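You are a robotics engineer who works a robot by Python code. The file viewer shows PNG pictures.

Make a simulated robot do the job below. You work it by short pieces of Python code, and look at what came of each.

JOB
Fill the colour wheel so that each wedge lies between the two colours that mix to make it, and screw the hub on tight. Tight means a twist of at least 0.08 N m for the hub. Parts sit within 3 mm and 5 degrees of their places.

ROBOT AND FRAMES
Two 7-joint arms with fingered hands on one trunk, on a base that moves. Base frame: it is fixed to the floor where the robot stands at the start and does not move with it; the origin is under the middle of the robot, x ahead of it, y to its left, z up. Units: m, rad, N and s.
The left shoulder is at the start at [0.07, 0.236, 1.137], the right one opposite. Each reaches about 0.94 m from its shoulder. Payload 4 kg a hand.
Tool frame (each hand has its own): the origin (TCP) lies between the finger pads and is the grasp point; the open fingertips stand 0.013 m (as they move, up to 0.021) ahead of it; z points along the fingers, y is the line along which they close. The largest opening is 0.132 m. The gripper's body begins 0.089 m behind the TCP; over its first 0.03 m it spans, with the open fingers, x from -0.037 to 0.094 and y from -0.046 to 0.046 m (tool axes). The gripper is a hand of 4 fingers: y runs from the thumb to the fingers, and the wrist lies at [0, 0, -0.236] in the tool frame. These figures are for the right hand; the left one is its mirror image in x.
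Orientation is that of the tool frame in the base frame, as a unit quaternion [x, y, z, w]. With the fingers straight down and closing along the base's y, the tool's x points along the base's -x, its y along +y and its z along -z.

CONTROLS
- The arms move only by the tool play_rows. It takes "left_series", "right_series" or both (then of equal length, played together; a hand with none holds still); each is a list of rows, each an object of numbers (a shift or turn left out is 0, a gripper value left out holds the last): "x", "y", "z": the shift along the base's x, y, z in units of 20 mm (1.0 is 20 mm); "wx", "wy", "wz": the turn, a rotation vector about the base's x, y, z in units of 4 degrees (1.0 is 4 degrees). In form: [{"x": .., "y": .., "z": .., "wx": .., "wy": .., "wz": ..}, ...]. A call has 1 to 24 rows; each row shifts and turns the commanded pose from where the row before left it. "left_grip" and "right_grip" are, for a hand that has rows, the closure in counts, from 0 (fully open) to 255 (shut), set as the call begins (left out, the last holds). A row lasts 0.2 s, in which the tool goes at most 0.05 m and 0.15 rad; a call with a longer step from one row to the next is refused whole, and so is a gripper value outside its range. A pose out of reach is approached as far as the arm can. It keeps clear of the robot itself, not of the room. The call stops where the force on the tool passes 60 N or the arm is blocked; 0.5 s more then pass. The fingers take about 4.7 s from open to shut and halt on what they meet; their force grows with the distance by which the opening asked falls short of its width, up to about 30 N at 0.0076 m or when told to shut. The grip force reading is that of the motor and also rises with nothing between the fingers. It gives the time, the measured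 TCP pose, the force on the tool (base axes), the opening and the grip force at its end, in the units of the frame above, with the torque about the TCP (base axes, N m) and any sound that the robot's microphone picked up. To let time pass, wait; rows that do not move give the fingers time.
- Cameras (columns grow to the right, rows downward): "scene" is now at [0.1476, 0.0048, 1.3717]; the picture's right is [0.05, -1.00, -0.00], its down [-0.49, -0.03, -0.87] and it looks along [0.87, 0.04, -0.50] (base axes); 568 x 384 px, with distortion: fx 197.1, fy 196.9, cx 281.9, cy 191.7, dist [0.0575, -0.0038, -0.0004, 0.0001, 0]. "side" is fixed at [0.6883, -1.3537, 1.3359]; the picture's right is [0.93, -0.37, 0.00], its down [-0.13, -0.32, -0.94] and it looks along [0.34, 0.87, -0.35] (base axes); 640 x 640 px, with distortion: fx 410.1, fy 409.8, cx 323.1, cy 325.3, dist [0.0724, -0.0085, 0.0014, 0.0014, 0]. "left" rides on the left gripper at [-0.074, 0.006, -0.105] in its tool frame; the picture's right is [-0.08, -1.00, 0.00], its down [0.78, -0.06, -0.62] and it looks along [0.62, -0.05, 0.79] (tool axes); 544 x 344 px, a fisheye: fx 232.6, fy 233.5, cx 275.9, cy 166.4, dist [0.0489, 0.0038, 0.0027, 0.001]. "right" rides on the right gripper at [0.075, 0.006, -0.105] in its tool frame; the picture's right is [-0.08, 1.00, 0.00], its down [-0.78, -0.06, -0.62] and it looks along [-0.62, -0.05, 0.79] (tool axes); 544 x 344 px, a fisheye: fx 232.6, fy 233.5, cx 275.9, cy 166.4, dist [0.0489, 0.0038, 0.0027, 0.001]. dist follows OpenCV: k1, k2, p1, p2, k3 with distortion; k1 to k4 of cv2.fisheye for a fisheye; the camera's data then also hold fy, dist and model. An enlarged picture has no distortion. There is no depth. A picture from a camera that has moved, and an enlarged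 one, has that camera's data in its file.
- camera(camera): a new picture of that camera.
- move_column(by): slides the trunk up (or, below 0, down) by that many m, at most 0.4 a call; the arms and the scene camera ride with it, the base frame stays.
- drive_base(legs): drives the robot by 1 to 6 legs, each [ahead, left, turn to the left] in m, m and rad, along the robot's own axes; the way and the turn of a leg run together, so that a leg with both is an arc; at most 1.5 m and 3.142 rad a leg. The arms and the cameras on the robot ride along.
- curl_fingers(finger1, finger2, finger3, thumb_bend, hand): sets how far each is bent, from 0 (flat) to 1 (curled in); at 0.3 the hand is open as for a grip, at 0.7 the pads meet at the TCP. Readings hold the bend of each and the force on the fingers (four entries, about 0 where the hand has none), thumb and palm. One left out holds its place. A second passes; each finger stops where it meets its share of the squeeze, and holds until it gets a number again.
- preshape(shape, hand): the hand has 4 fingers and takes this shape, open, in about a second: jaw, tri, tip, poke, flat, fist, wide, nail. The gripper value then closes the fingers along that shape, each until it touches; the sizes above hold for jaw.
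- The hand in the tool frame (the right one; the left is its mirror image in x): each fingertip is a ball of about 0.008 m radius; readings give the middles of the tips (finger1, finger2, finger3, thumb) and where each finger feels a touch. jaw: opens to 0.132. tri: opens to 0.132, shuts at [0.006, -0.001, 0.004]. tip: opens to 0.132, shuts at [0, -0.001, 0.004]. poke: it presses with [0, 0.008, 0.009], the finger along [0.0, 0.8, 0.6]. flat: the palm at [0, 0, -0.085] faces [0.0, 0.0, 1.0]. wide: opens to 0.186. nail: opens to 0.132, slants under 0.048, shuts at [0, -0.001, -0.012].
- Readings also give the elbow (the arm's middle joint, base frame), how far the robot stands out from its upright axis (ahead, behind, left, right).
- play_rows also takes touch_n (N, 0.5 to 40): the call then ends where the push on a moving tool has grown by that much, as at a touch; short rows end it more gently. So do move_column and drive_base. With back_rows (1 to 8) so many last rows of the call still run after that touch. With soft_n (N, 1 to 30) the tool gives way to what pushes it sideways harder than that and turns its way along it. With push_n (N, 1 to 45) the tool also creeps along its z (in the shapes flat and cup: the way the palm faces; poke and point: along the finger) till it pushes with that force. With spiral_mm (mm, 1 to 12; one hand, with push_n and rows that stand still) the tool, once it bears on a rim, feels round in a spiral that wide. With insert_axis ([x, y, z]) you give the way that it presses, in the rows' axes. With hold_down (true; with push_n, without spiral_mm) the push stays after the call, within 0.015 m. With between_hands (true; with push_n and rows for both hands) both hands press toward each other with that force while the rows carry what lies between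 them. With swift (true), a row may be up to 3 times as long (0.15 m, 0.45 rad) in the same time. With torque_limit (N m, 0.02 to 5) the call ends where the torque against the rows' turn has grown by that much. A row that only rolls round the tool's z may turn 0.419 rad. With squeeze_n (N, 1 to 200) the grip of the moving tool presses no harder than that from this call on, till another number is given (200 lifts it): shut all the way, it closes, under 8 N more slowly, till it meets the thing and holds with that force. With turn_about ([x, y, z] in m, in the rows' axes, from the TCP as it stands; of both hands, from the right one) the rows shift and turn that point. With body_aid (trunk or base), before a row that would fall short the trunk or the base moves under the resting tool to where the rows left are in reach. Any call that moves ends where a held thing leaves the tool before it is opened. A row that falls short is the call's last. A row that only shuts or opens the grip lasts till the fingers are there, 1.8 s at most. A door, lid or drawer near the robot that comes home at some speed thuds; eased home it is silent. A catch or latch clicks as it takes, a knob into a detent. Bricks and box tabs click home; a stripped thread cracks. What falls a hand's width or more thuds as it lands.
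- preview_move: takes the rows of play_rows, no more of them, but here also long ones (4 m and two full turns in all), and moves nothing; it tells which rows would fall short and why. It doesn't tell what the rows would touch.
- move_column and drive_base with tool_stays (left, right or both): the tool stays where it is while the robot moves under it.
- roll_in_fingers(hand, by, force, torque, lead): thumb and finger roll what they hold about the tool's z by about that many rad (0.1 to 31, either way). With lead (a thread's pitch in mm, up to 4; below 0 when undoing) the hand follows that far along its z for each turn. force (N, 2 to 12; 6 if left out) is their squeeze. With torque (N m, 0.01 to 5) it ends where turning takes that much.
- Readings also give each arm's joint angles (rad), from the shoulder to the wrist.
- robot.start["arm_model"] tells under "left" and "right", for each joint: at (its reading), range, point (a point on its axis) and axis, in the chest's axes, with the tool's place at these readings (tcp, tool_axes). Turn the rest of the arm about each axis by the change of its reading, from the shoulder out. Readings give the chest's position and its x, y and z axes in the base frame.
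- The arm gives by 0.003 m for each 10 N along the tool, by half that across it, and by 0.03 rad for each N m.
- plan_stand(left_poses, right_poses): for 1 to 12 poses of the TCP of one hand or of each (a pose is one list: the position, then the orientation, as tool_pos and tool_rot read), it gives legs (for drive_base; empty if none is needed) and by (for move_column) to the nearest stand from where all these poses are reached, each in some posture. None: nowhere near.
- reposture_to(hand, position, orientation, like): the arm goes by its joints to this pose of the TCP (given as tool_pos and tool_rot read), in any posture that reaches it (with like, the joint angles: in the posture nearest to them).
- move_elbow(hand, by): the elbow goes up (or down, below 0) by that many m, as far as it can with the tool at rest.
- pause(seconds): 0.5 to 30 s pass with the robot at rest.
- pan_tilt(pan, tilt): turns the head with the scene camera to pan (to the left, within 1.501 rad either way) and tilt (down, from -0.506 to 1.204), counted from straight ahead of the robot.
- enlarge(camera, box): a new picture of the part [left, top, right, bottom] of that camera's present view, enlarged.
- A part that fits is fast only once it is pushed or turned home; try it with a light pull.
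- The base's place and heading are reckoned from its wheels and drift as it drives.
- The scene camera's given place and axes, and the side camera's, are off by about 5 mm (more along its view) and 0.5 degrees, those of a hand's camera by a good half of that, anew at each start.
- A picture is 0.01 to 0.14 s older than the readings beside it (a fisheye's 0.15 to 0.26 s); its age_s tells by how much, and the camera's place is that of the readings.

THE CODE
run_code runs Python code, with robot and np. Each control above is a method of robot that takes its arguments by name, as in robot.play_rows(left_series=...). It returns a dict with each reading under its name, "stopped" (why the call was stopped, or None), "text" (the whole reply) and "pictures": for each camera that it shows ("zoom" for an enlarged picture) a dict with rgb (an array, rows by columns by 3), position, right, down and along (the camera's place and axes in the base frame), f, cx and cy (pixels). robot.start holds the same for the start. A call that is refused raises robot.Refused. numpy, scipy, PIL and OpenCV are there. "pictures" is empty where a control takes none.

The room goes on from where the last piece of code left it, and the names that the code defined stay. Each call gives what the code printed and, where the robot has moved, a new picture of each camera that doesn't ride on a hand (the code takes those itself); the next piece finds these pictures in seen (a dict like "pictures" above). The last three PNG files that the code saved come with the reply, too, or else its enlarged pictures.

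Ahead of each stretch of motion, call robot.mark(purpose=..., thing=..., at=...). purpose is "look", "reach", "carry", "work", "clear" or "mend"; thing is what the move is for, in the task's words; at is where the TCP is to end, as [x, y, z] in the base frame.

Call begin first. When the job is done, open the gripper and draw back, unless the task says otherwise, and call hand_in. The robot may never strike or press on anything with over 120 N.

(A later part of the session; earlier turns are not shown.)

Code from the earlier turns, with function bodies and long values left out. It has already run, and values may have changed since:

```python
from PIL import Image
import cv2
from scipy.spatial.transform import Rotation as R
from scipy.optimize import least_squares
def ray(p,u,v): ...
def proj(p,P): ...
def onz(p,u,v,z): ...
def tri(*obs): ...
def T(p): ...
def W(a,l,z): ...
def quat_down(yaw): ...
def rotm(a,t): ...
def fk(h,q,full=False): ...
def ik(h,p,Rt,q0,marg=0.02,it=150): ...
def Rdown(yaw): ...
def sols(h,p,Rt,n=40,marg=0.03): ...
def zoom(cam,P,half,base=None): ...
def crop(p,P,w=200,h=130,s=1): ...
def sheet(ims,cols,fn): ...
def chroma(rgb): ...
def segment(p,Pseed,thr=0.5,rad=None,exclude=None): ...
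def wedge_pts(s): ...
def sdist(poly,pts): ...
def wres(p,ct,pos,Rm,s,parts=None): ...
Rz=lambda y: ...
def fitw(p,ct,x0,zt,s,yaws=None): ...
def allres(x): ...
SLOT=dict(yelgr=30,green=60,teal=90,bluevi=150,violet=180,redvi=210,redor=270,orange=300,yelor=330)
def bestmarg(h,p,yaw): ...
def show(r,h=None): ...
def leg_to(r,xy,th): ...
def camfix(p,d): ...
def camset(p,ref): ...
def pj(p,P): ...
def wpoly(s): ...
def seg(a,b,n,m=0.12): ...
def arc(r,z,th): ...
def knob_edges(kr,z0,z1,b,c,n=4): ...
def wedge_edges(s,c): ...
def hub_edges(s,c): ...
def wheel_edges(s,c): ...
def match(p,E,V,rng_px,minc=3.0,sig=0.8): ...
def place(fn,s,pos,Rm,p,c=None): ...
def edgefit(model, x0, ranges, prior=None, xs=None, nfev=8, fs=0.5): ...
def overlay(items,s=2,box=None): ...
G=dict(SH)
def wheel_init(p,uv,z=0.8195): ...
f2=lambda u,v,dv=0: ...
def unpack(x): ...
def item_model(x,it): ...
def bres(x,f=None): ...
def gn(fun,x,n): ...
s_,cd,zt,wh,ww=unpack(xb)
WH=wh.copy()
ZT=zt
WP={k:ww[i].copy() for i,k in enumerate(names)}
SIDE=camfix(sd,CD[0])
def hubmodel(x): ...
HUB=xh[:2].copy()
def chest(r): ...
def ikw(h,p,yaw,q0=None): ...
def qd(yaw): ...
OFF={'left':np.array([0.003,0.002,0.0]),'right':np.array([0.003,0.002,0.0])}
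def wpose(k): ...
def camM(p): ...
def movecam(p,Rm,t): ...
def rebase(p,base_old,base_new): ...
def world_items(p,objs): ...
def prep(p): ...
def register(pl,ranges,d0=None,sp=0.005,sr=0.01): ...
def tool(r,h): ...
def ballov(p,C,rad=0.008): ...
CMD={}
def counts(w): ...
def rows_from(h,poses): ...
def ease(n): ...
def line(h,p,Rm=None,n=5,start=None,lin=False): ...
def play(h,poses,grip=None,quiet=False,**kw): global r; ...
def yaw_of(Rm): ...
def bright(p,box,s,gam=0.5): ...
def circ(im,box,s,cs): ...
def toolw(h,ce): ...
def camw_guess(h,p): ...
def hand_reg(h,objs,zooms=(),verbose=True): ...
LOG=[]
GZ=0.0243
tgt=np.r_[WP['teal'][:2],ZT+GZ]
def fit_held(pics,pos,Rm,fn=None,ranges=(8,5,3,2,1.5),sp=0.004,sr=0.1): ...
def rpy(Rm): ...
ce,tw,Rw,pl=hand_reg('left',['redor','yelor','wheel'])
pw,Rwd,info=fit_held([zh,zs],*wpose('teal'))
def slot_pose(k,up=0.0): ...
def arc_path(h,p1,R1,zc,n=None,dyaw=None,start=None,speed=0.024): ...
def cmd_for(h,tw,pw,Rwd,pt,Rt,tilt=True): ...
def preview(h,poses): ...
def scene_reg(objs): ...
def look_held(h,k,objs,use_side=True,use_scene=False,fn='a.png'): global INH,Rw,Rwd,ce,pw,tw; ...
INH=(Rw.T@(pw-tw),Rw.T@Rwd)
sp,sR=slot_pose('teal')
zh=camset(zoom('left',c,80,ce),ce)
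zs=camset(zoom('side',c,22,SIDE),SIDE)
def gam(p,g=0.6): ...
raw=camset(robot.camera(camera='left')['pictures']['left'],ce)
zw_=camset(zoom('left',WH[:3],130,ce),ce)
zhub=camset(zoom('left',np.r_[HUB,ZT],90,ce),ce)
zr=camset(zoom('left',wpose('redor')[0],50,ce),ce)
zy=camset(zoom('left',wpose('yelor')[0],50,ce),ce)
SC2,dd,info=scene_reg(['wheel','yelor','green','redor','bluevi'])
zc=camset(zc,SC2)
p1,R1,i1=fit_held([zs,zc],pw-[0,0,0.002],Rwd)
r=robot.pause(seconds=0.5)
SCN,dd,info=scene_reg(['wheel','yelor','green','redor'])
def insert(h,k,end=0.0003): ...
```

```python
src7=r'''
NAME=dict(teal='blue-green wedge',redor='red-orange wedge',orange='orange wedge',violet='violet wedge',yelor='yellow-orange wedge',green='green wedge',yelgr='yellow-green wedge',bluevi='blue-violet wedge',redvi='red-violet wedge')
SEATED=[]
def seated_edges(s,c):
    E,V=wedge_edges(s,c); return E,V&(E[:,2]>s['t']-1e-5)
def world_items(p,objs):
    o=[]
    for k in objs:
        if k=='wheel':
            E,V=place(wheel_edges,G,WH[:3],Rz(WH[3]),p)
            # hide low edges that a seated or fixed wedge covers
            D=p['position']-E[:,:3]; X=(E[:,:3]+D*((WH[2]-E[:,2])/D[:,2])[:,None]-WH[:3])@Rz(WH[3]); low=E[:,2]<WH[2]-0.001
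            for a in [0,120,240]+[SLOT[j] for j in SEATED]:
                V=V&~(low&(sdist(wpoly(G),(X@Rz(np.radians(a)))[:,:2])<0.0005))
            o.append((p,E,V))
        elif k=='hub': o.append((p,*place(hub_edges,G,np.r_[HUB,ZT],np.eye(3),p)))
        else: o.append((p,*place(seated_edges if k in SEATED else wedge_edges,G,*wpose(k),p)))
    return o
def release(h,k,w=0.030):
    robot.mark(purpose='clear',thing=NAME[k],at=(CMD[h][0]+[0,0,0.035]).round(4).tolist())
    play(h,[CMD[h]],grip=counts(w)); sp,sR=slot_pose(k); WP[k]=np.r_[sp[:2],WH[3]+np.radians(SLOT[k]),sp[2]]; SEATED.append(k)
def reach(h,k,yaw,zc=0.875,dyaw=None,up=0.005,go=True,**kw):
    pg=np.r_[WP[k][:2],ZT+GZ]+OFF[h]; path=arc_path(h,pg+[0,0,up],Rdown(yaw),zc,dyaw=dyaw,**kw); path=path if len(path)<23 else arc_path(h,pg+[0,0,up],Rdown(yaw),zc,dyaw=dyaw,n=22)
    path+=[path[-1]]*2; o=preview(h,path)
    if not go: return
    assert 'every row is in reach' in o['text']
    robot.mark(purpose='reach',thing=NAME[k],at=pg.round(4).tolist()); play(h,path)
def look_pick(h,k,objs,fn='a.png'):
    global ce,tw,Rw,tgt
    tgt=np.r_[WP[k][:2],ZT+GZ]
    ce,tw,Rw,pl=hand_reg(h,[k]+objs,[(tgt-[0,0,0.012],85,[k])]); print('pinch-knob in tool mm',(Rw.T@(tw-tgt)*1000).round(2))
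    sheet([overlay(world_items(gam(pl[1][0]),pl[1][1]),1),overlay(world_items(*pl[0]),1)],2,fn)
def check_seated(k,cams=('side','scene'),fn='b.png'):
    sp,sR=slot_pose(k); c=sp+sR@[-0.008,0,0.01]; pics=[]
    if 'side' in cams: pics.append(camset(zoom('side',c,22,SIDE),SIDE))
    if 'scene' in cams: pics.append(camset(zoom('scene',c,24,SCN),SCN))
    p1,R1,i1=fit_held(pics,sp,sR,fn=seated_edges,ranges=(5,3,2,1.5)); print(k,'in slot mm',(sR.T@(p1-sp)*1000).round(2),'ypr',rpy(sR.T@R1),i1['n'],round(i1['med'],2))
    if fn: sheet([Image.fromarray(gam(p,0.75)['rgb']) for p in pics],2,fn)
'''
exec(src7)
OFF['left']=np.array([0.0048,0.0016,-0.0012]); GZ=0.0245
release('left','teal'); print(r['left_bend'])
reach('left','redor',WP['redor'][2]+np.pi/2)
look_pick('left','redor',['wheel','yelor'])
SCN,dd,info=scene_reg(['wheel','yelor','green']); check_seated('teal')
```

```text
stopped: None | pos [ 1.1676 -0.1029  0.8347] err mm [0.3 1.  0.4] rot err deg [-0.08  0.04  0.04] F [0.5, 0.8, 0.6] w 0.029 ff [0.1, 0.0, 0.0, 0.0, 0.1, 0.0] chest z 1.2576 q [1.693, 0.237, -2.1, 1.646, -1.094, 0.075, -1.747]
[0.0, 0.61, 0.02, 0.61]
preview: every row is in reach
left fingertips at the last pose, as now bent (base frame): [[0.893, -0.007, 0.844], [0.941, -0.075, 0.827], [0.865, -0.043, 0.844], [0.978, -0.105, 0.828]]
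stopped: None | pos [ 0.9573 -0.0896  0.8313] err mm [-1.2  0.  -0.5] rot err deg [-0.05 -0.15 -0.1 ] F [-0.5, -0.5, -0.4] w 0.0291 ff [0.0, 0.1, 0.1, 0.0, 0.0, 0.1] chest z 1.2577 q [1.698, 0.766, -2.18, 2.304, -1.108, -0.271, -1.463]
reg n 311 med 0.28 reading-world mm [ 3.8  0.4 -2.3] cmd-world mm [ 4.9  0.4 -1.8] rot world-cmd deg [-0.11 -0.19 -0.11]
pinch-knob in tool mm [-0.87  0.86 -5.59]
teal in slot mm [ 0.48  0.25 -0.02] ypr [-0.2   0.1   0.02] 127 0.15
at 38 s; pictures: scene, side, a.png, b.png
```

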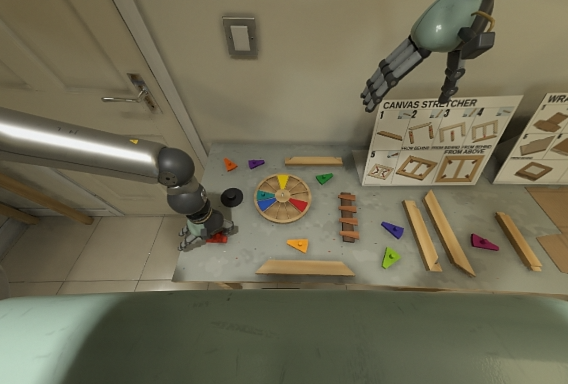

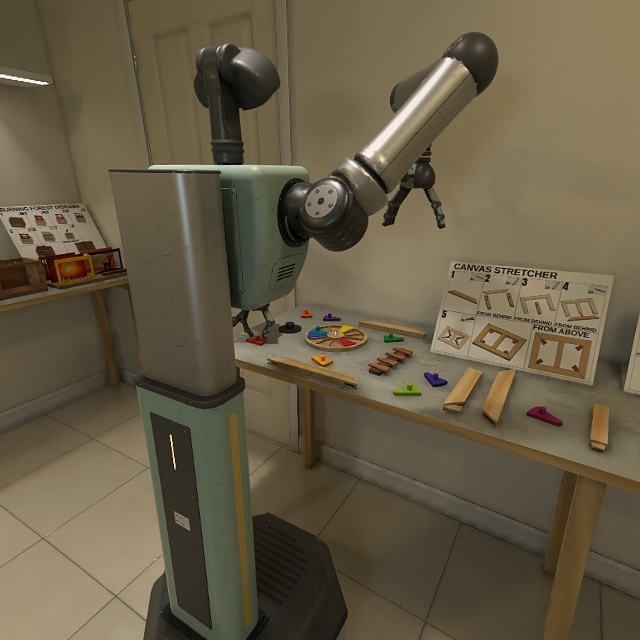

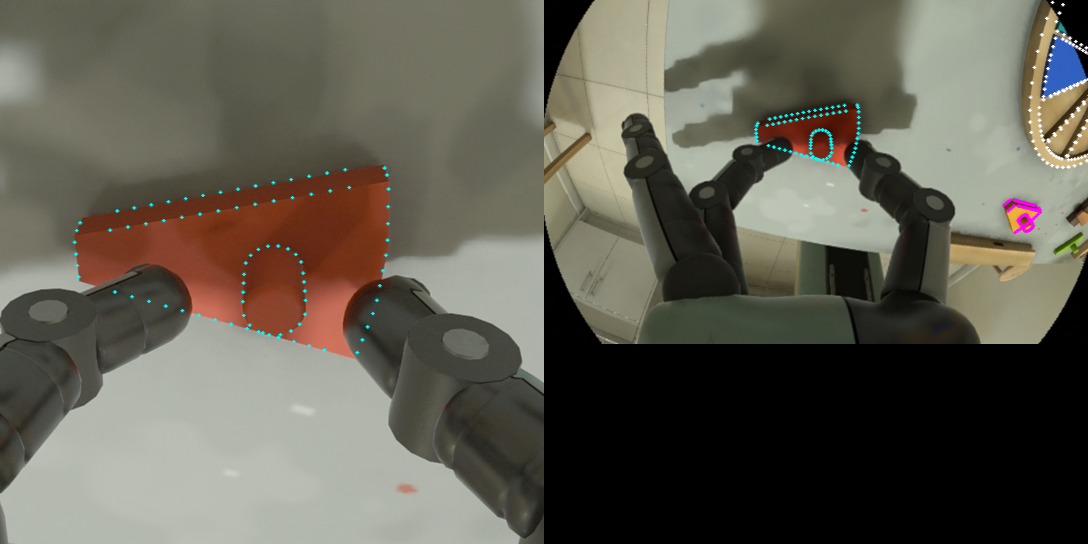

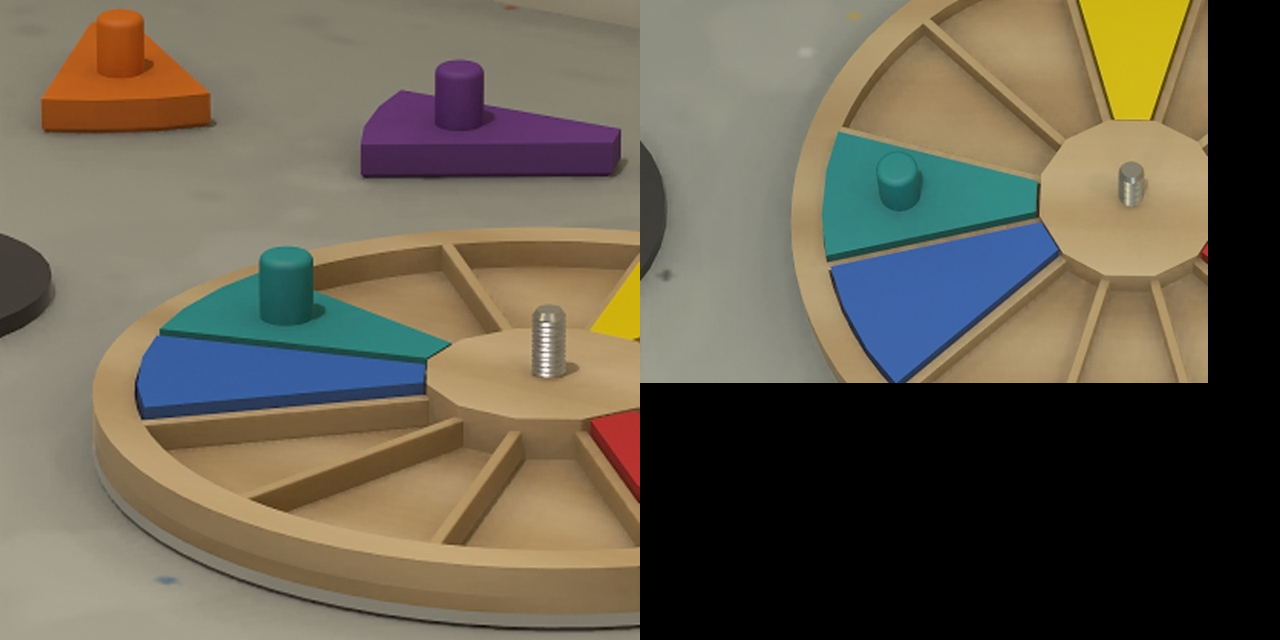

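```python
src8=r'''
def grasp(h,k,sq=8):
    global tw,Rw,pw,Rwd,INH,ce
    dlt=tgt-tw; play(h,line(h,CMD[h][0]+dlt,n=2,lin=True),grip=counts(0.022),quiet=True)
    play(h,[CMD[h]],grip=255,squeeze_n=sq); print(' touch',r[h+'_touch'],r[h+'_bend'])
    ce=dict(ce); ce['position']=ce['position']+dlt; tw=tw+dlt
    zh=camset(zoom(h,tgt-[0,0,0.012],85,ce),ce); p0,R0=wpose(k)
    pw,Rwd,info=fit_held([zh],p0,R0,ranges=(12,8,5,3,2,1.5)); print(' moved in grasp mm',(R0.T@(pw-p0)*1000).round(2),'ypr',rpy(R0.T@Rwd),info['n'],round(info['med'],2))
    INH=(Rw.T@(pw-tw),Rw.T@Rwd)
    f=r[h+'_finger forces']; ok=f[1]>4 and f[4]>4 and info['n']>45 and info['med']<0.45 and np.abs(rpy(R0.T@Rwd)).max()<8 and r[h+'_grip_width']>0.006
    if not ok: overlay([(gam(zh),*place(wedge_edges,G,pw,Rwd,zh))],2).save('g.png')
    assert ok
def carry(h,k,zc=0.875,dyaw=None,up=0.014,fix=np.zeros(3)):
    pc,Rc=cmd_for(h,tw,pw,Rwd,*slot_pose(k,up)); pc=pc+fix
    path=arc_path(h,pc,Rc,zc,dyaw=dyaw); path=path if len(path)<23 else arc_path(h,pc,Rc,zc,dyaw=dyaw,n=22)
    path+=[path[-1]]*2; o=preview(h,path); assert 'every row is in reach' in o['text']
    robot.mark(purpose='carry',thing=NAME[k],at=(pc-[0,0,up]).round(4).tolist()); play(h,path); print(' tips',r[h+'_fingertips'],r[h+'_bend'])
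'''
exec(src8)
grasp('left','redor')
carry('left','redor')
look_held('left','redor',['wheel','teal','yelor'],use_scene=False)
```

```text
stopped: None | pos [ 0.959  -0.0893  0.8271] err mm [0.4 1.5 0.9] rot err deg [-0.05 -0.15 -0.1 ] F [0.7, -0.2, -0.6] w 0.0096 ff [0.0, 6.3, 0.1, 0.0, 6.4, 0.1] chest z 1.2577 q [1.682, 0.761, -2.183, 2.292, -1.1, -0.283, -1.47]
 touch [None, [0.0013, 0.0051, 0.0046], None, [0.0012, -0.0079, 0.0029]] [0.12, 0.69, 0.15, 0.66]
 moved in grasp mm [ 0.77 -1.13  1.23] ypr [-0.06  0.11 -0.64] 64 0.25
preview: every row is in reach
left fingertips at the last pose, as now bent (base frame): [[1.218, -0.131, 0.85], [1.249, -0.209, 0.842], [1.184, -0.162, 0.848], [1.264, -0.23, 0.844]]
stopped: stopped in row 4 (left hand): the held thing left the tool; the commanded pose is now the measured one | pos [ 0.9861 -0.1037  0.8695] err mm [-268.6  114.7   22.3] rot err deg [-0.29  0.32 13.04] F [-0.4, 0.4, -0.4] w 0.0003 ff [0.0, 0.0, 0.1, 0.0, 0.0, 0.0] chest z 1.2583 q [1.765, 0.696, -2.096, 2.318, -1.169, -0.159, -1.374]
 tips [[-0.0232, 0.0995, -0.0098], [-0.0008, 0.0058, 0.0058], [0.0225, 0.1013, -0.0098], [-0.0001, -0.0112, 0.0039]] [0.05, 0.71, 0.03, 0.69]
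reg n 276 med 0.46 reading-world mm [ 2.3  0.9 -0.4] cmd-world mm [ 2.3  0.9 -0.4] rot world-cmd deg [-0.64  1.36 -0.76]
 hand only: in slot mm [-251.52 -143.51   37.32] ypr [12.9   1.22 -3.56] 16 0.32
 all views: in slot mm [-251.64 -143.54   37.15] ypr [12.62  1.88 -3.48] 35 0.36
at 41 s; pictures: scene, side, a.png
```

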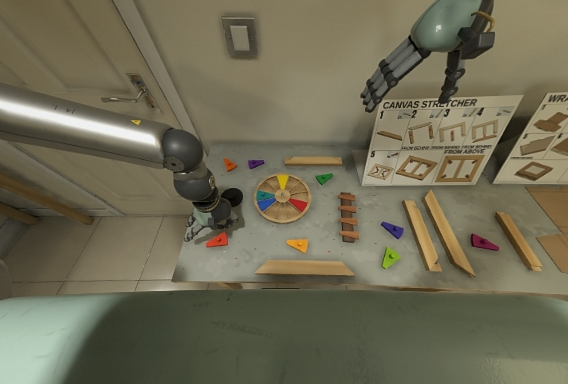

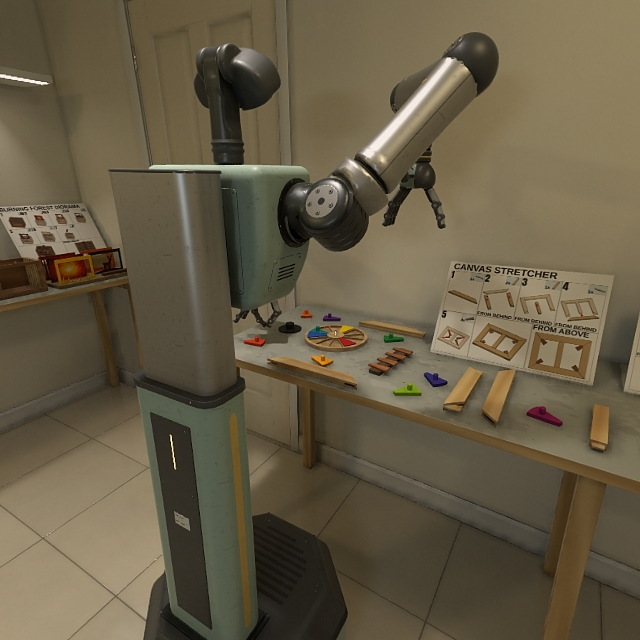

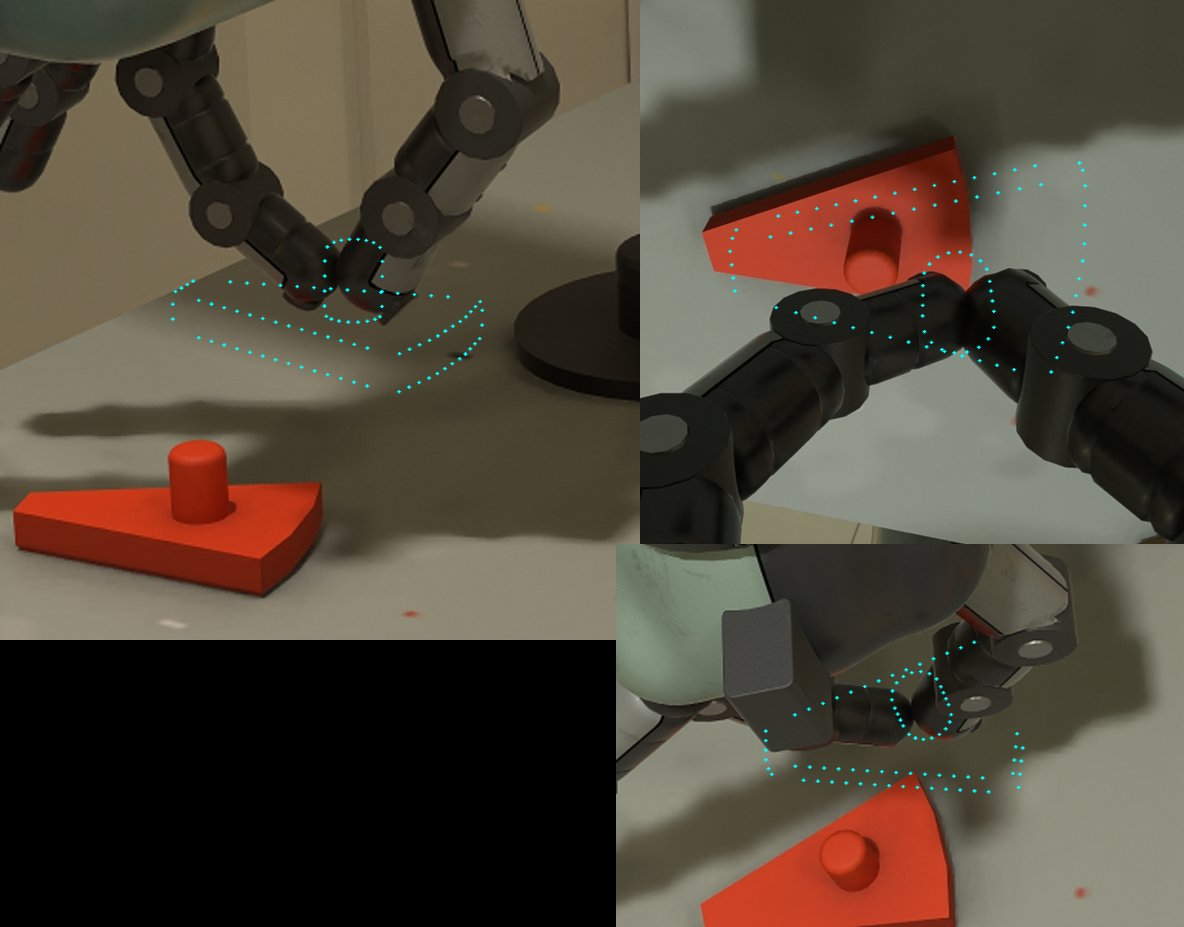

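```python
src9=r'''
def relocate(k,guess=None,cams=('side','scene')):
    P=np.r_[WP[k][:2] if guess is None else guess,ZT+0.012]; pics=[]
    if 'side' in cams: pics.append(camset(zoom('side',P,26,SIDE),SIDE))
    if 'scene' in cams: pics.append(camset(zoom('scene',P,30,SCN),SCN))
    cts=[segment(p,P)[1] for p in pics]; parts=wedge_pts(G)
    x=least_squares(lambda x:np.concatenate([wres(p,ct,np.r_[x[:2],ZT],Rz(x[2]),G,parts) for p,ct in zip(pics,cts)]),np.r_[P[:2],WP[k][2]],loss='soft_l1',x_scale=[.001,.001,.02]).x
    for p in pics: prep(p)
    x,info=edgefit(lambda x:[(p,*place(wedge_edges,G,np.r_[x[:2],ZT],Rz(x[2]),p)) for p in pics],x,[4,3,2,1.5])
    print(k,'moved mm',(Rz(WP[k][2]).T@np.r_[x[:2]-WP[k][:2],0]*1000).round(2),'turned',round(np.degrees(x[2]-WP[k][2]),2),info['n'],round(info['med'],2)); WP[k]=x
'''
exec(src9)
SCN,dd,info=scene_reg(['wheel','yelor','green']); relocate('redor')
h='left';k='redor'; GZ=0.024
pg=np.r_[WP[k][:2],ZT+GZ]+np.array([0.0043,0.001,-0.0015]); Rg=Rdown(WP[k][2]+np.pi/2)
robot.mark(purpose='mend',thing=NAME[k],at=pg.round(4).tolist())
p0=CMD[h][0]; path=[]
for s,(pp,RR) in zip(ease(10),line(h,pg+[0,0,0.004],Rg,10)):
    u=min(1,s/0.6); u=1-(1-u)**2; path.append((np.r_[p0[:2]+(pg[:2]-p0[:2])*u,p0[2]+(pg[2]+0.004-p0[2])*s**2],RR))
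play(h,path+[path[-1]]*2,grip=counts(0.026))
look_pick('left','redor',['wheel','yelor'])
```

```text
redor moved mm [  0.87 -11.23   0.  ] turned 7.8 179 0.3
stopped: None | pos [ 0.9514 -0.0974  0.8317] err mm [-0.2  2.1  1.7] rot err deg [-0.04 -0.16 -0.16] F [0.4, 0.1, 0.3] w 0.0256 ff [0.1, 0.0, 0.1, 0.0, 0.0, 0.0] chest z 1.2572 q [1.665, 0.773, -2.154, 2.332, -1.131, -0.3, -1.302]
reg n 353 med 0.22 reading-world mm [4.4 2.7 0.5] cmd-world mm [ 4.6  0.6 -1.3] rot world-cmd deg [-0.26 -0.32 -0.  ]
pinch-knob in tool mm [-0.2   0.46 -3.75]
at 44 s; pictures: scene, side, a.png
```

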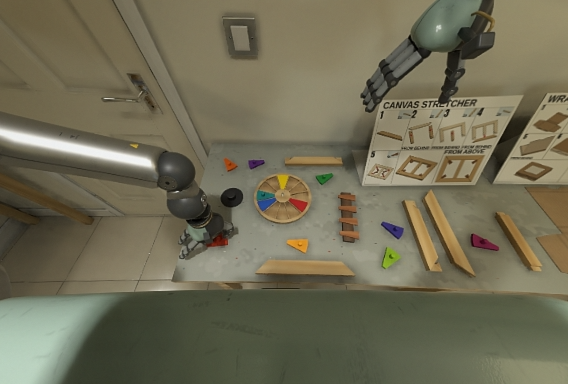

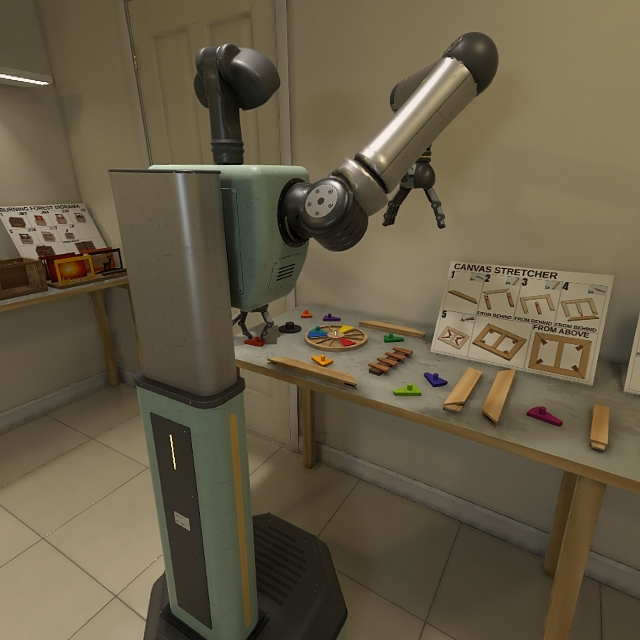

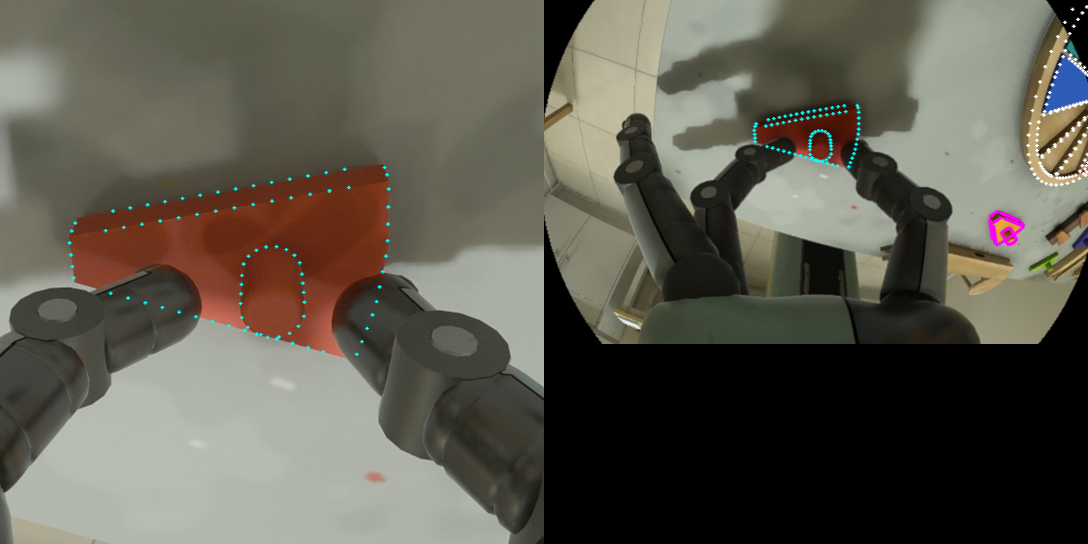

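```python
sp,sR=slot_pose('teal')
for i,L_ in enumerate(LOG): print(i,L_[4],(L_[3][0]-L_[4])*1000)
for i,v in [(2,[0.23,-0.62,14.9]),(3,[0.46,-1.62,11.88]),(3,[0.44,-1.88,11.76])]:
    tw_,Rw_=LOG[i][4:6]
    for roll in (0.6,0,-0.5):
        pk=sp+sR@(np.array(v)/1000+R.from_euler('ZYX',[-0.5,0.8,roll],degrees=True).apply([0,0,0.021])); print(i,roll,(Rw_.T@(pk-tw_)*1000).round(2))
tw_,Rw_=LOG[1][4:6]; print('after close',(Rw_.T@(np.r_[ww[3][:2],ZT+0.021]+[-0.0007,-0.0001,0.0007]-tw_)*1000).round(2),'before',(Rw_.T@(np.r_[ww[3][:2],ZT+0.021]-tw_)*1000).round(2))
zs=camset(zoom('side',tw,18,SIDE),SIDE); SCN,dd,info=scene_reg(['wheel','yelor','green']); zc=camset(zoom('scene',tw,20,SCN),SCN); zh=camset(zoom('left',tw,70,ce),ce)
ft=np.array(r['left_fingertips']); print(ft)
def ball2(p,s=2):
    im=cv2.resize(gam(p)['rgb'],None,fx=s,fy=s,interpolation=cv2.INTER_CUBIC)
    for j,rad in ((1,0.0073),(3,0.0087)):
        c=tw+Rw@(ft[j]*[0,1,1]); u=(pj(p,c)[0]+.5)*s-.5; rr_=s*p['f']*rad/((c-p['position'])@p['along']); cv2.circle(im,(int(u[0]*16),int(u[1]*16)),int(rr_*16),(0,255,255),1,cv2.LINE_AA,4)
    return Image.fromarray(im)
ball2(zs).crop((100,300,1180,1000)).save('a.png'); ball2(zc).save('b.png'); ball2(zh).crop((0,200,1088,900)).save('c.png')
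```

```text
0 [ 1.0032 -0.1447  0.8274] [ 5.1903  1.7267 -2.1428]
1 [ 1.0033 -0.145   0.8272] [ 5.104   2.075  -1.8984]
2 [ 1.1636 -0.104   0.8497] [ 4.6444  1.6841 -3.949 ]
3 [ 1.1641 -0.1032  0.8465] [ 4.0902  0.9437 -0.7448]
4 [ 1.1632 -0.1051  0.8352] [ 4.1786  1.152  -0.8785]
5 [ 0.9535 -0.09    0.8336] [ 4.9364  0.3778 -1.7883]
6 [ 0.9838 -0.1046  0.8699] [ 2.3038  0.9484 -0.4321]
7 [ 0.947  -0.1001  0.8312] [ 4.6114  0.5758 -1.2509]
2 0.6 [-0.08  0.49  2.12]
2 0 [0.14 0.49 2.12]
2 -0.5 [0.32 0.49 2.12]
3 0.6 [-0.19  0.46  1.93]
3 0 [0.03 0.46 1.93]
3 -0.5 [0.22 0.47 1.93]
3 0.6 [-0.45  0.44  2.05]
3 0 [-0.23  0.44  2.05]
3 -0.5 [-0.04  0.44  2.05]
after close [ 0.34 -0.31  2.  ] before [-0.27 -0.67  2.7 ]
[[-0.0224  0.1019 -0.0122]
 [-0.0003  0.0208  0.0045]
 [ 0.0227  0.1022 -0.0121]
 [ 0.0008 -0.0221  0.0042]]
at 44 s; pictures: a.png, b.png, c.png
```

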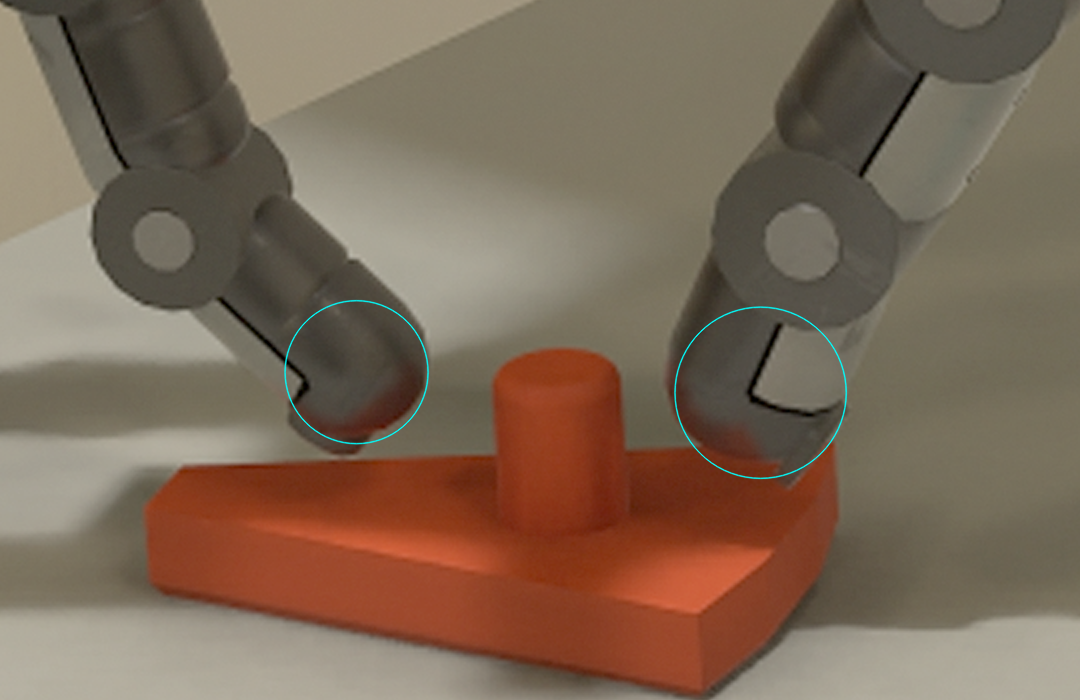

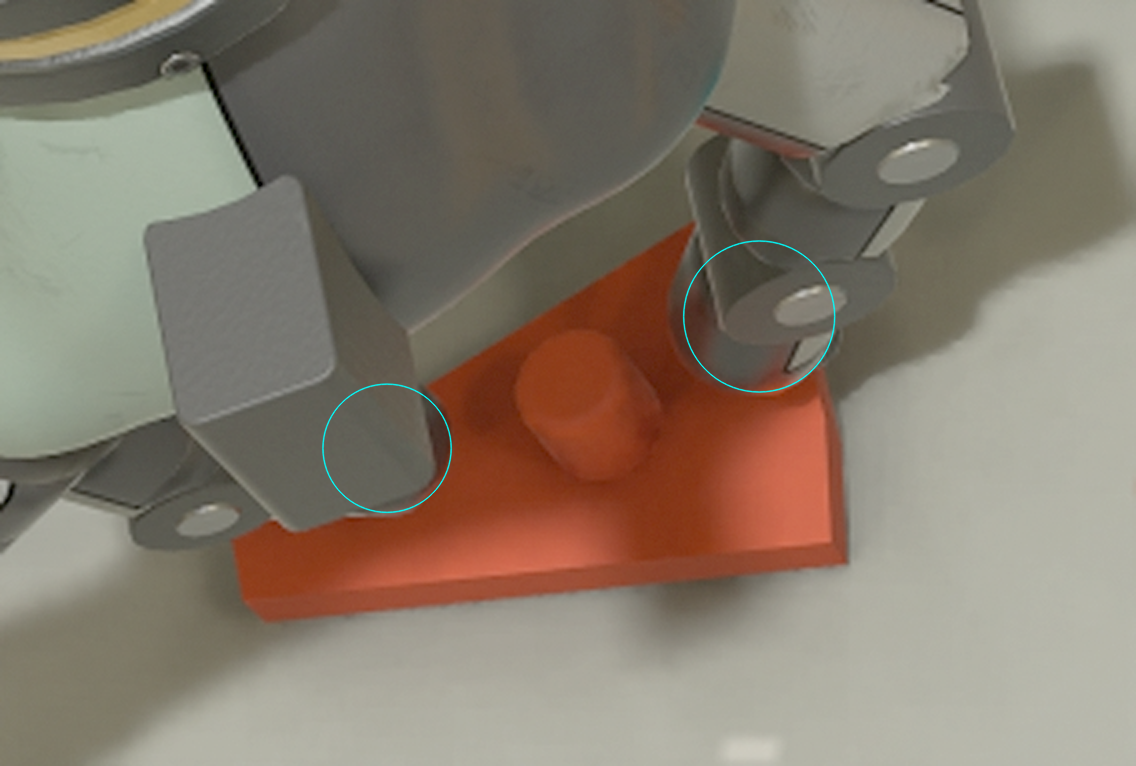

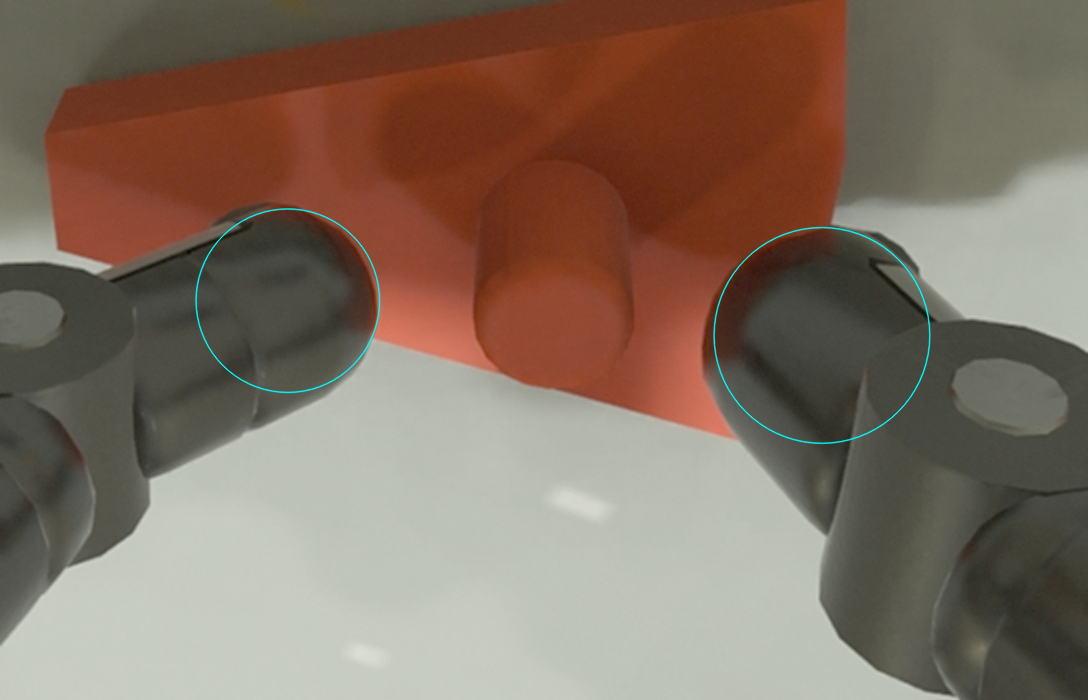

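```python
dlt=tgt-tw; play(h,line(h,CMD[h][0]+dlt,n=2,lin=True)+line(h,CMD[h][0]+dlt,n=1)*2,grip=counts(0.021))
look_pick('left','redor',['wheel','yelor'])
e=Rw.T@(tw-tgt)
src10=r'''
def inhand(h,k,p0,R0,fn='g.png'):
    global pw,Rwd,INH
    zh=camset(zoom(h,tw-[0,0,0.012],85,ce),ce)
    pw,Rwd,info=fit_held([zh],p0,R0,ranges=(12,8,5,3,2,1.5)); INH=(Rw.T@(pw-tw),Rw.T@Rwd)
    kx=(INH[0]+INH[1]@[0,0,0.019])*1000
    print(' knob(19mm) in tool',kx.round(2),'ypr change',rpy(R0.T@Rwd),info['n'],round(info['med'],2),'touch',r.get(h+'_touch'),r[h+'_bend'],r['clock'])
    if fn: overlay([(gam(zh),*place(wedge_edges,G,pw,Rwd,zh))],2,(0,200,1088,900)).save(fn)
    return kx,info
'''
exec(src10)
if abs(e[0])<0.0005:
    play(h,[CMD[h]],grip=255,squeeze_n=5); inhand(h,k,*wpose(k))
```

```text
stopped: None | pos [ 0.9518 -0.0998  0.8265] err mm [-0.1  0.1  0.3] rot err deg [-0.09 -0.31 -0.16] F [-0.1, -0.6, 0.1] w 0.0201 ff [0.0, 0.0, 0.1, 0.0, 0.1, 0.0] chest z 1.2572 q [1.655, 0.77, -2.155, 2.325, -1.124, -0.311, -1.306]
reg n 345 med 0.24 reading-world mm [ 4.3  1.1 -1.2] cmd-world mm [ 4.4  1.  -1.5] rot world-cmd deg [-0.25 -0.4  -0.01]
pinch-knob in tool mm [ 0.22 -0.39 -0.22]
stopped: None | pos [ 0.9518 -0.0998  0.8265] err mm [-0.1  0.1  0.3] rot err deg [-0.09 -0.31 -0.16] F [0.9, -0.8, 0.5] w 0.0084 ff [0.0, 4.7, 0.1, 0.0, 4.9, 0.0] chest z 1.2572 q [1.655, 0.77, -2.155, 2.325, -1.124, -0.311, -1.306]
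 knob(19mm) in tool [-0.49 -0.46  4.3 ] ypr change [-0.82 -0.68 -1.68] 65 0.16 touch [None, [-0.0005, 0.0053, 0.0054], None, [-0.0008, -0.0069, 0.0043]] [0.1, 0.68, 0.1, 0.67] 46.1
at 46 s; pictures: scene, side, a.png, g.png
```

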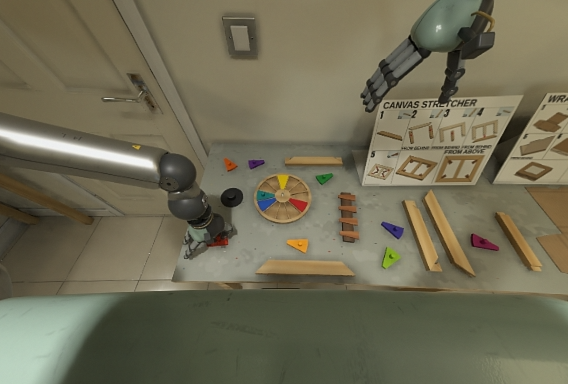

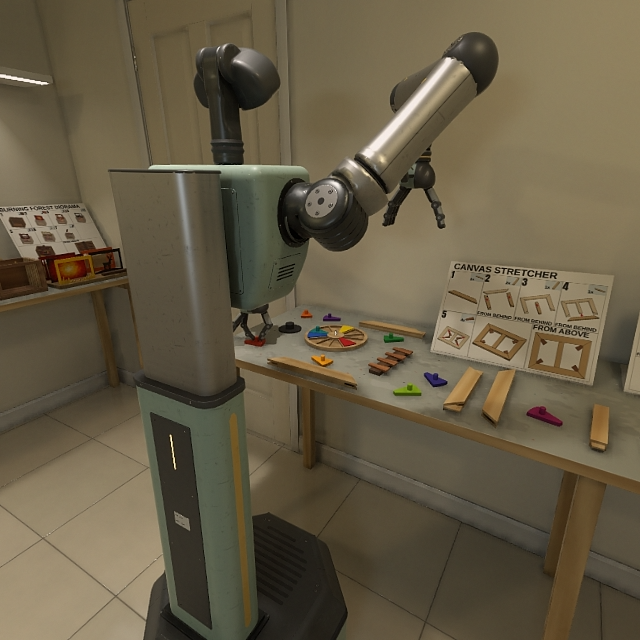

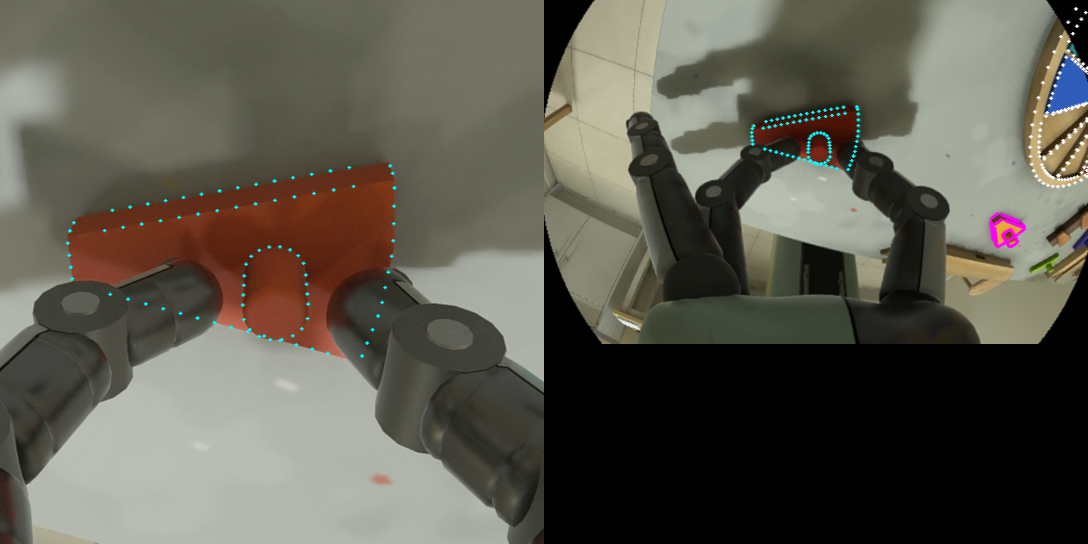

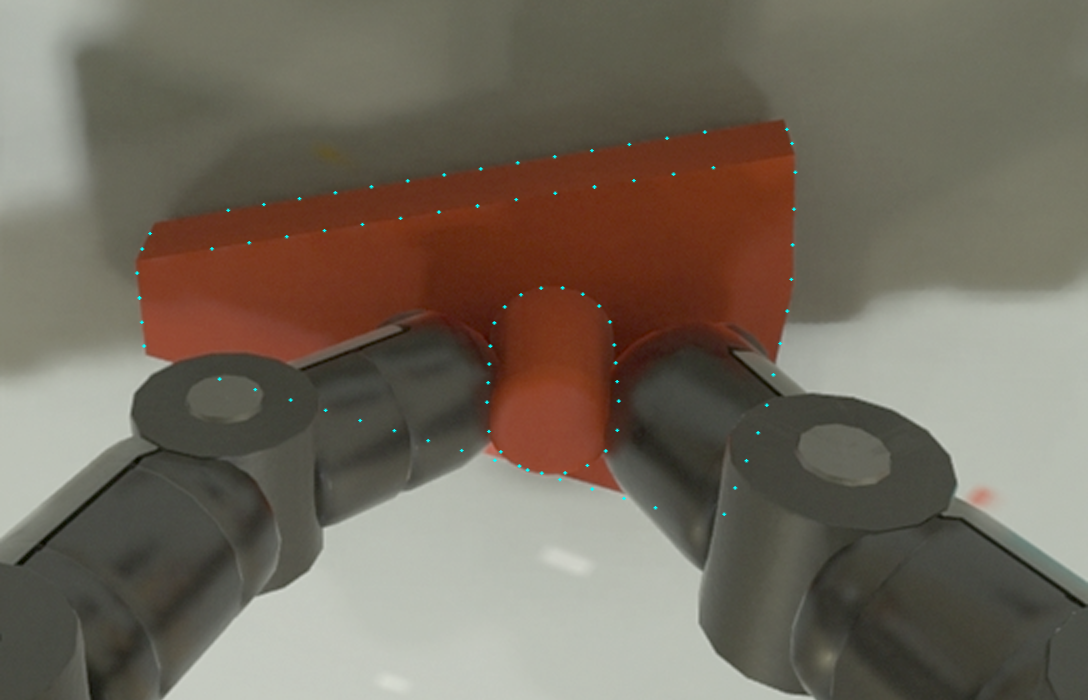

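```python
def shift_est(dlt):
    global ce,tw,pw
    ce=dict(ce); ce['position']=ce['position']+dlt; tw=tw+dlt; pw=pw+dlt
robot.mark(purpose='carry',thing=NAME[k],at=(slot_pose(k)[0]+[0,0,0.0235]+OFF[h]).round(4).tolist())
dlt=np.array([0,0,0.010]); play(h,line(h,CMD[h][0]+dlt,n=3)); shift_est(dlt); inhand(h,k,pw,Rwd)
```

```text
stopped: None | pos [ 0.9527 -0.0983  0.8373] err mm [0.8 1.6 1.1] rot err deg [-0.09 -0.31 -0.16] F [-0.5, 0.2, -0.7] w 0.0074 ff [0.1, 4.8, 0.0, 0.0, 4.7, 0.1] chest z 1.2572 q [1.676, 0.777, -2.145, 2.344, -1.141, -0.29, -1.29]
 knob(19mm) in tool [-0.   -0.34  5.44] ypr change [-0.21 -0.04  1.3 ] 68 0.32 touch [None, [-0.0001, 0.0069, 0.0058], None, [0.0008, -0.0073, 0.0042]] [0.13, 0.68, 0.22, 0.67] 47.0
at 47 s; pictures: scene, side, g.png
```

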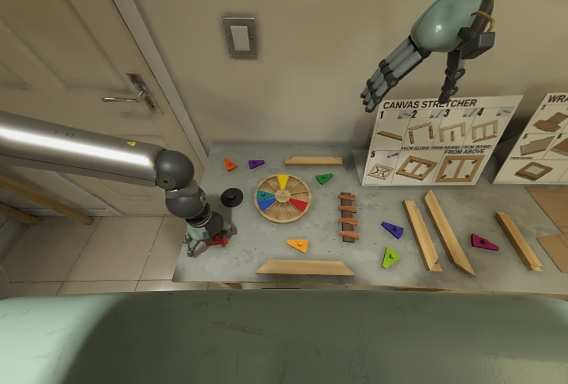

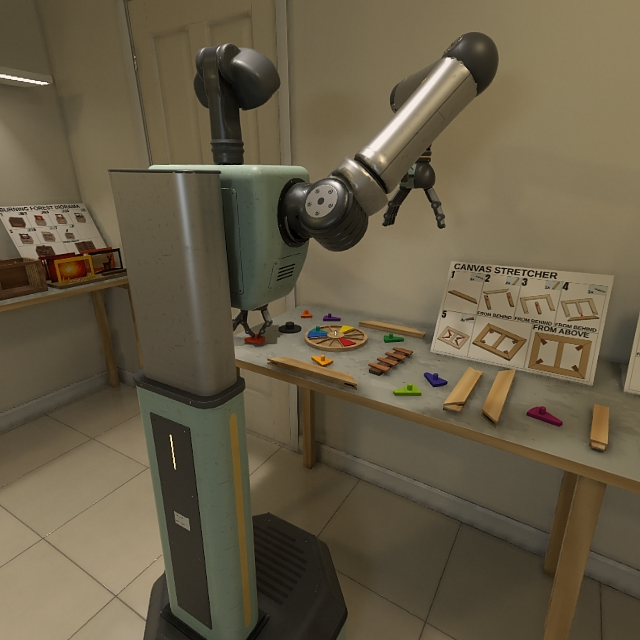

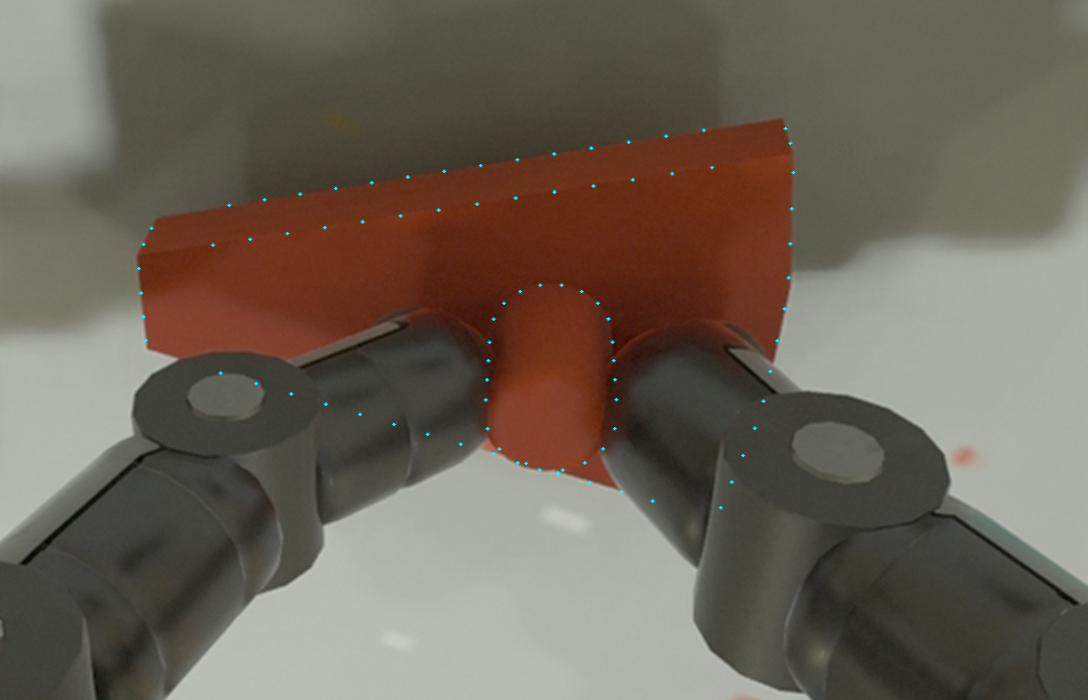

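```python
carry('left','redor')
SCN,dd,info=scene_reg(['bluevi','yelor','green','hub','wheel'])
look_held('left','redor',['wheel','teal','yelor'],use_scene=True); print(r['left_touch'])
```

```text
preview: every row is in reach
left fingertips at the last pose, as now bent (base frame): [[1.216, -0.133, 0.852], [1.246, -0.208, 0.843], [1.184, -0.167, 0.849], [1.262, -0.23, 0.845]]
stopped: None | pos [ 1.2536 -0.2178  0.8478] err mm [-0.1  1.  -0.9] rot err deg [ 0.24 -0.38  0.04] F [-0.2, -0.4, 0.0] w 0.0077 ff [0.1, 4.7, 0.1, 0.0, 4.7, 0.1] chest z 1.2581 q [1.656, -0.106, -2.016, 1.36, -1.152, 0.159, -1.651]
 tips [[-0.0226, 0.0909, -0.0022], [-0.0003, 0.012, 0.0061], [0.0235, 0.0833, 0.0007], [0.0009, -0.0147, 0.004]] [0.13, 0.68, 0.22, 0.67]
reg n 559 med 0.29 reading-world mm [ 3.6  1.4 -2.5] cmd-world mm [ 3.7  0.4 -1.6] rot world-cmd deg [ 0.02 -0.18  0.3 ]
 hand only: in slot mm [-0.02  1.11 14.53] ypr [ 0.66 -0.67 -0.02] 66 0.27
 all views: in slot mm [-0.05  1.32 14.66] ypr [ 0.64 -1.58  1.26] 195 0.45
[None, [0.0002, 0.006, 0.0064], None, [0.0001, -0.0067, 0.0039]]
at 51 s; pictures: scene, side, a.png
```

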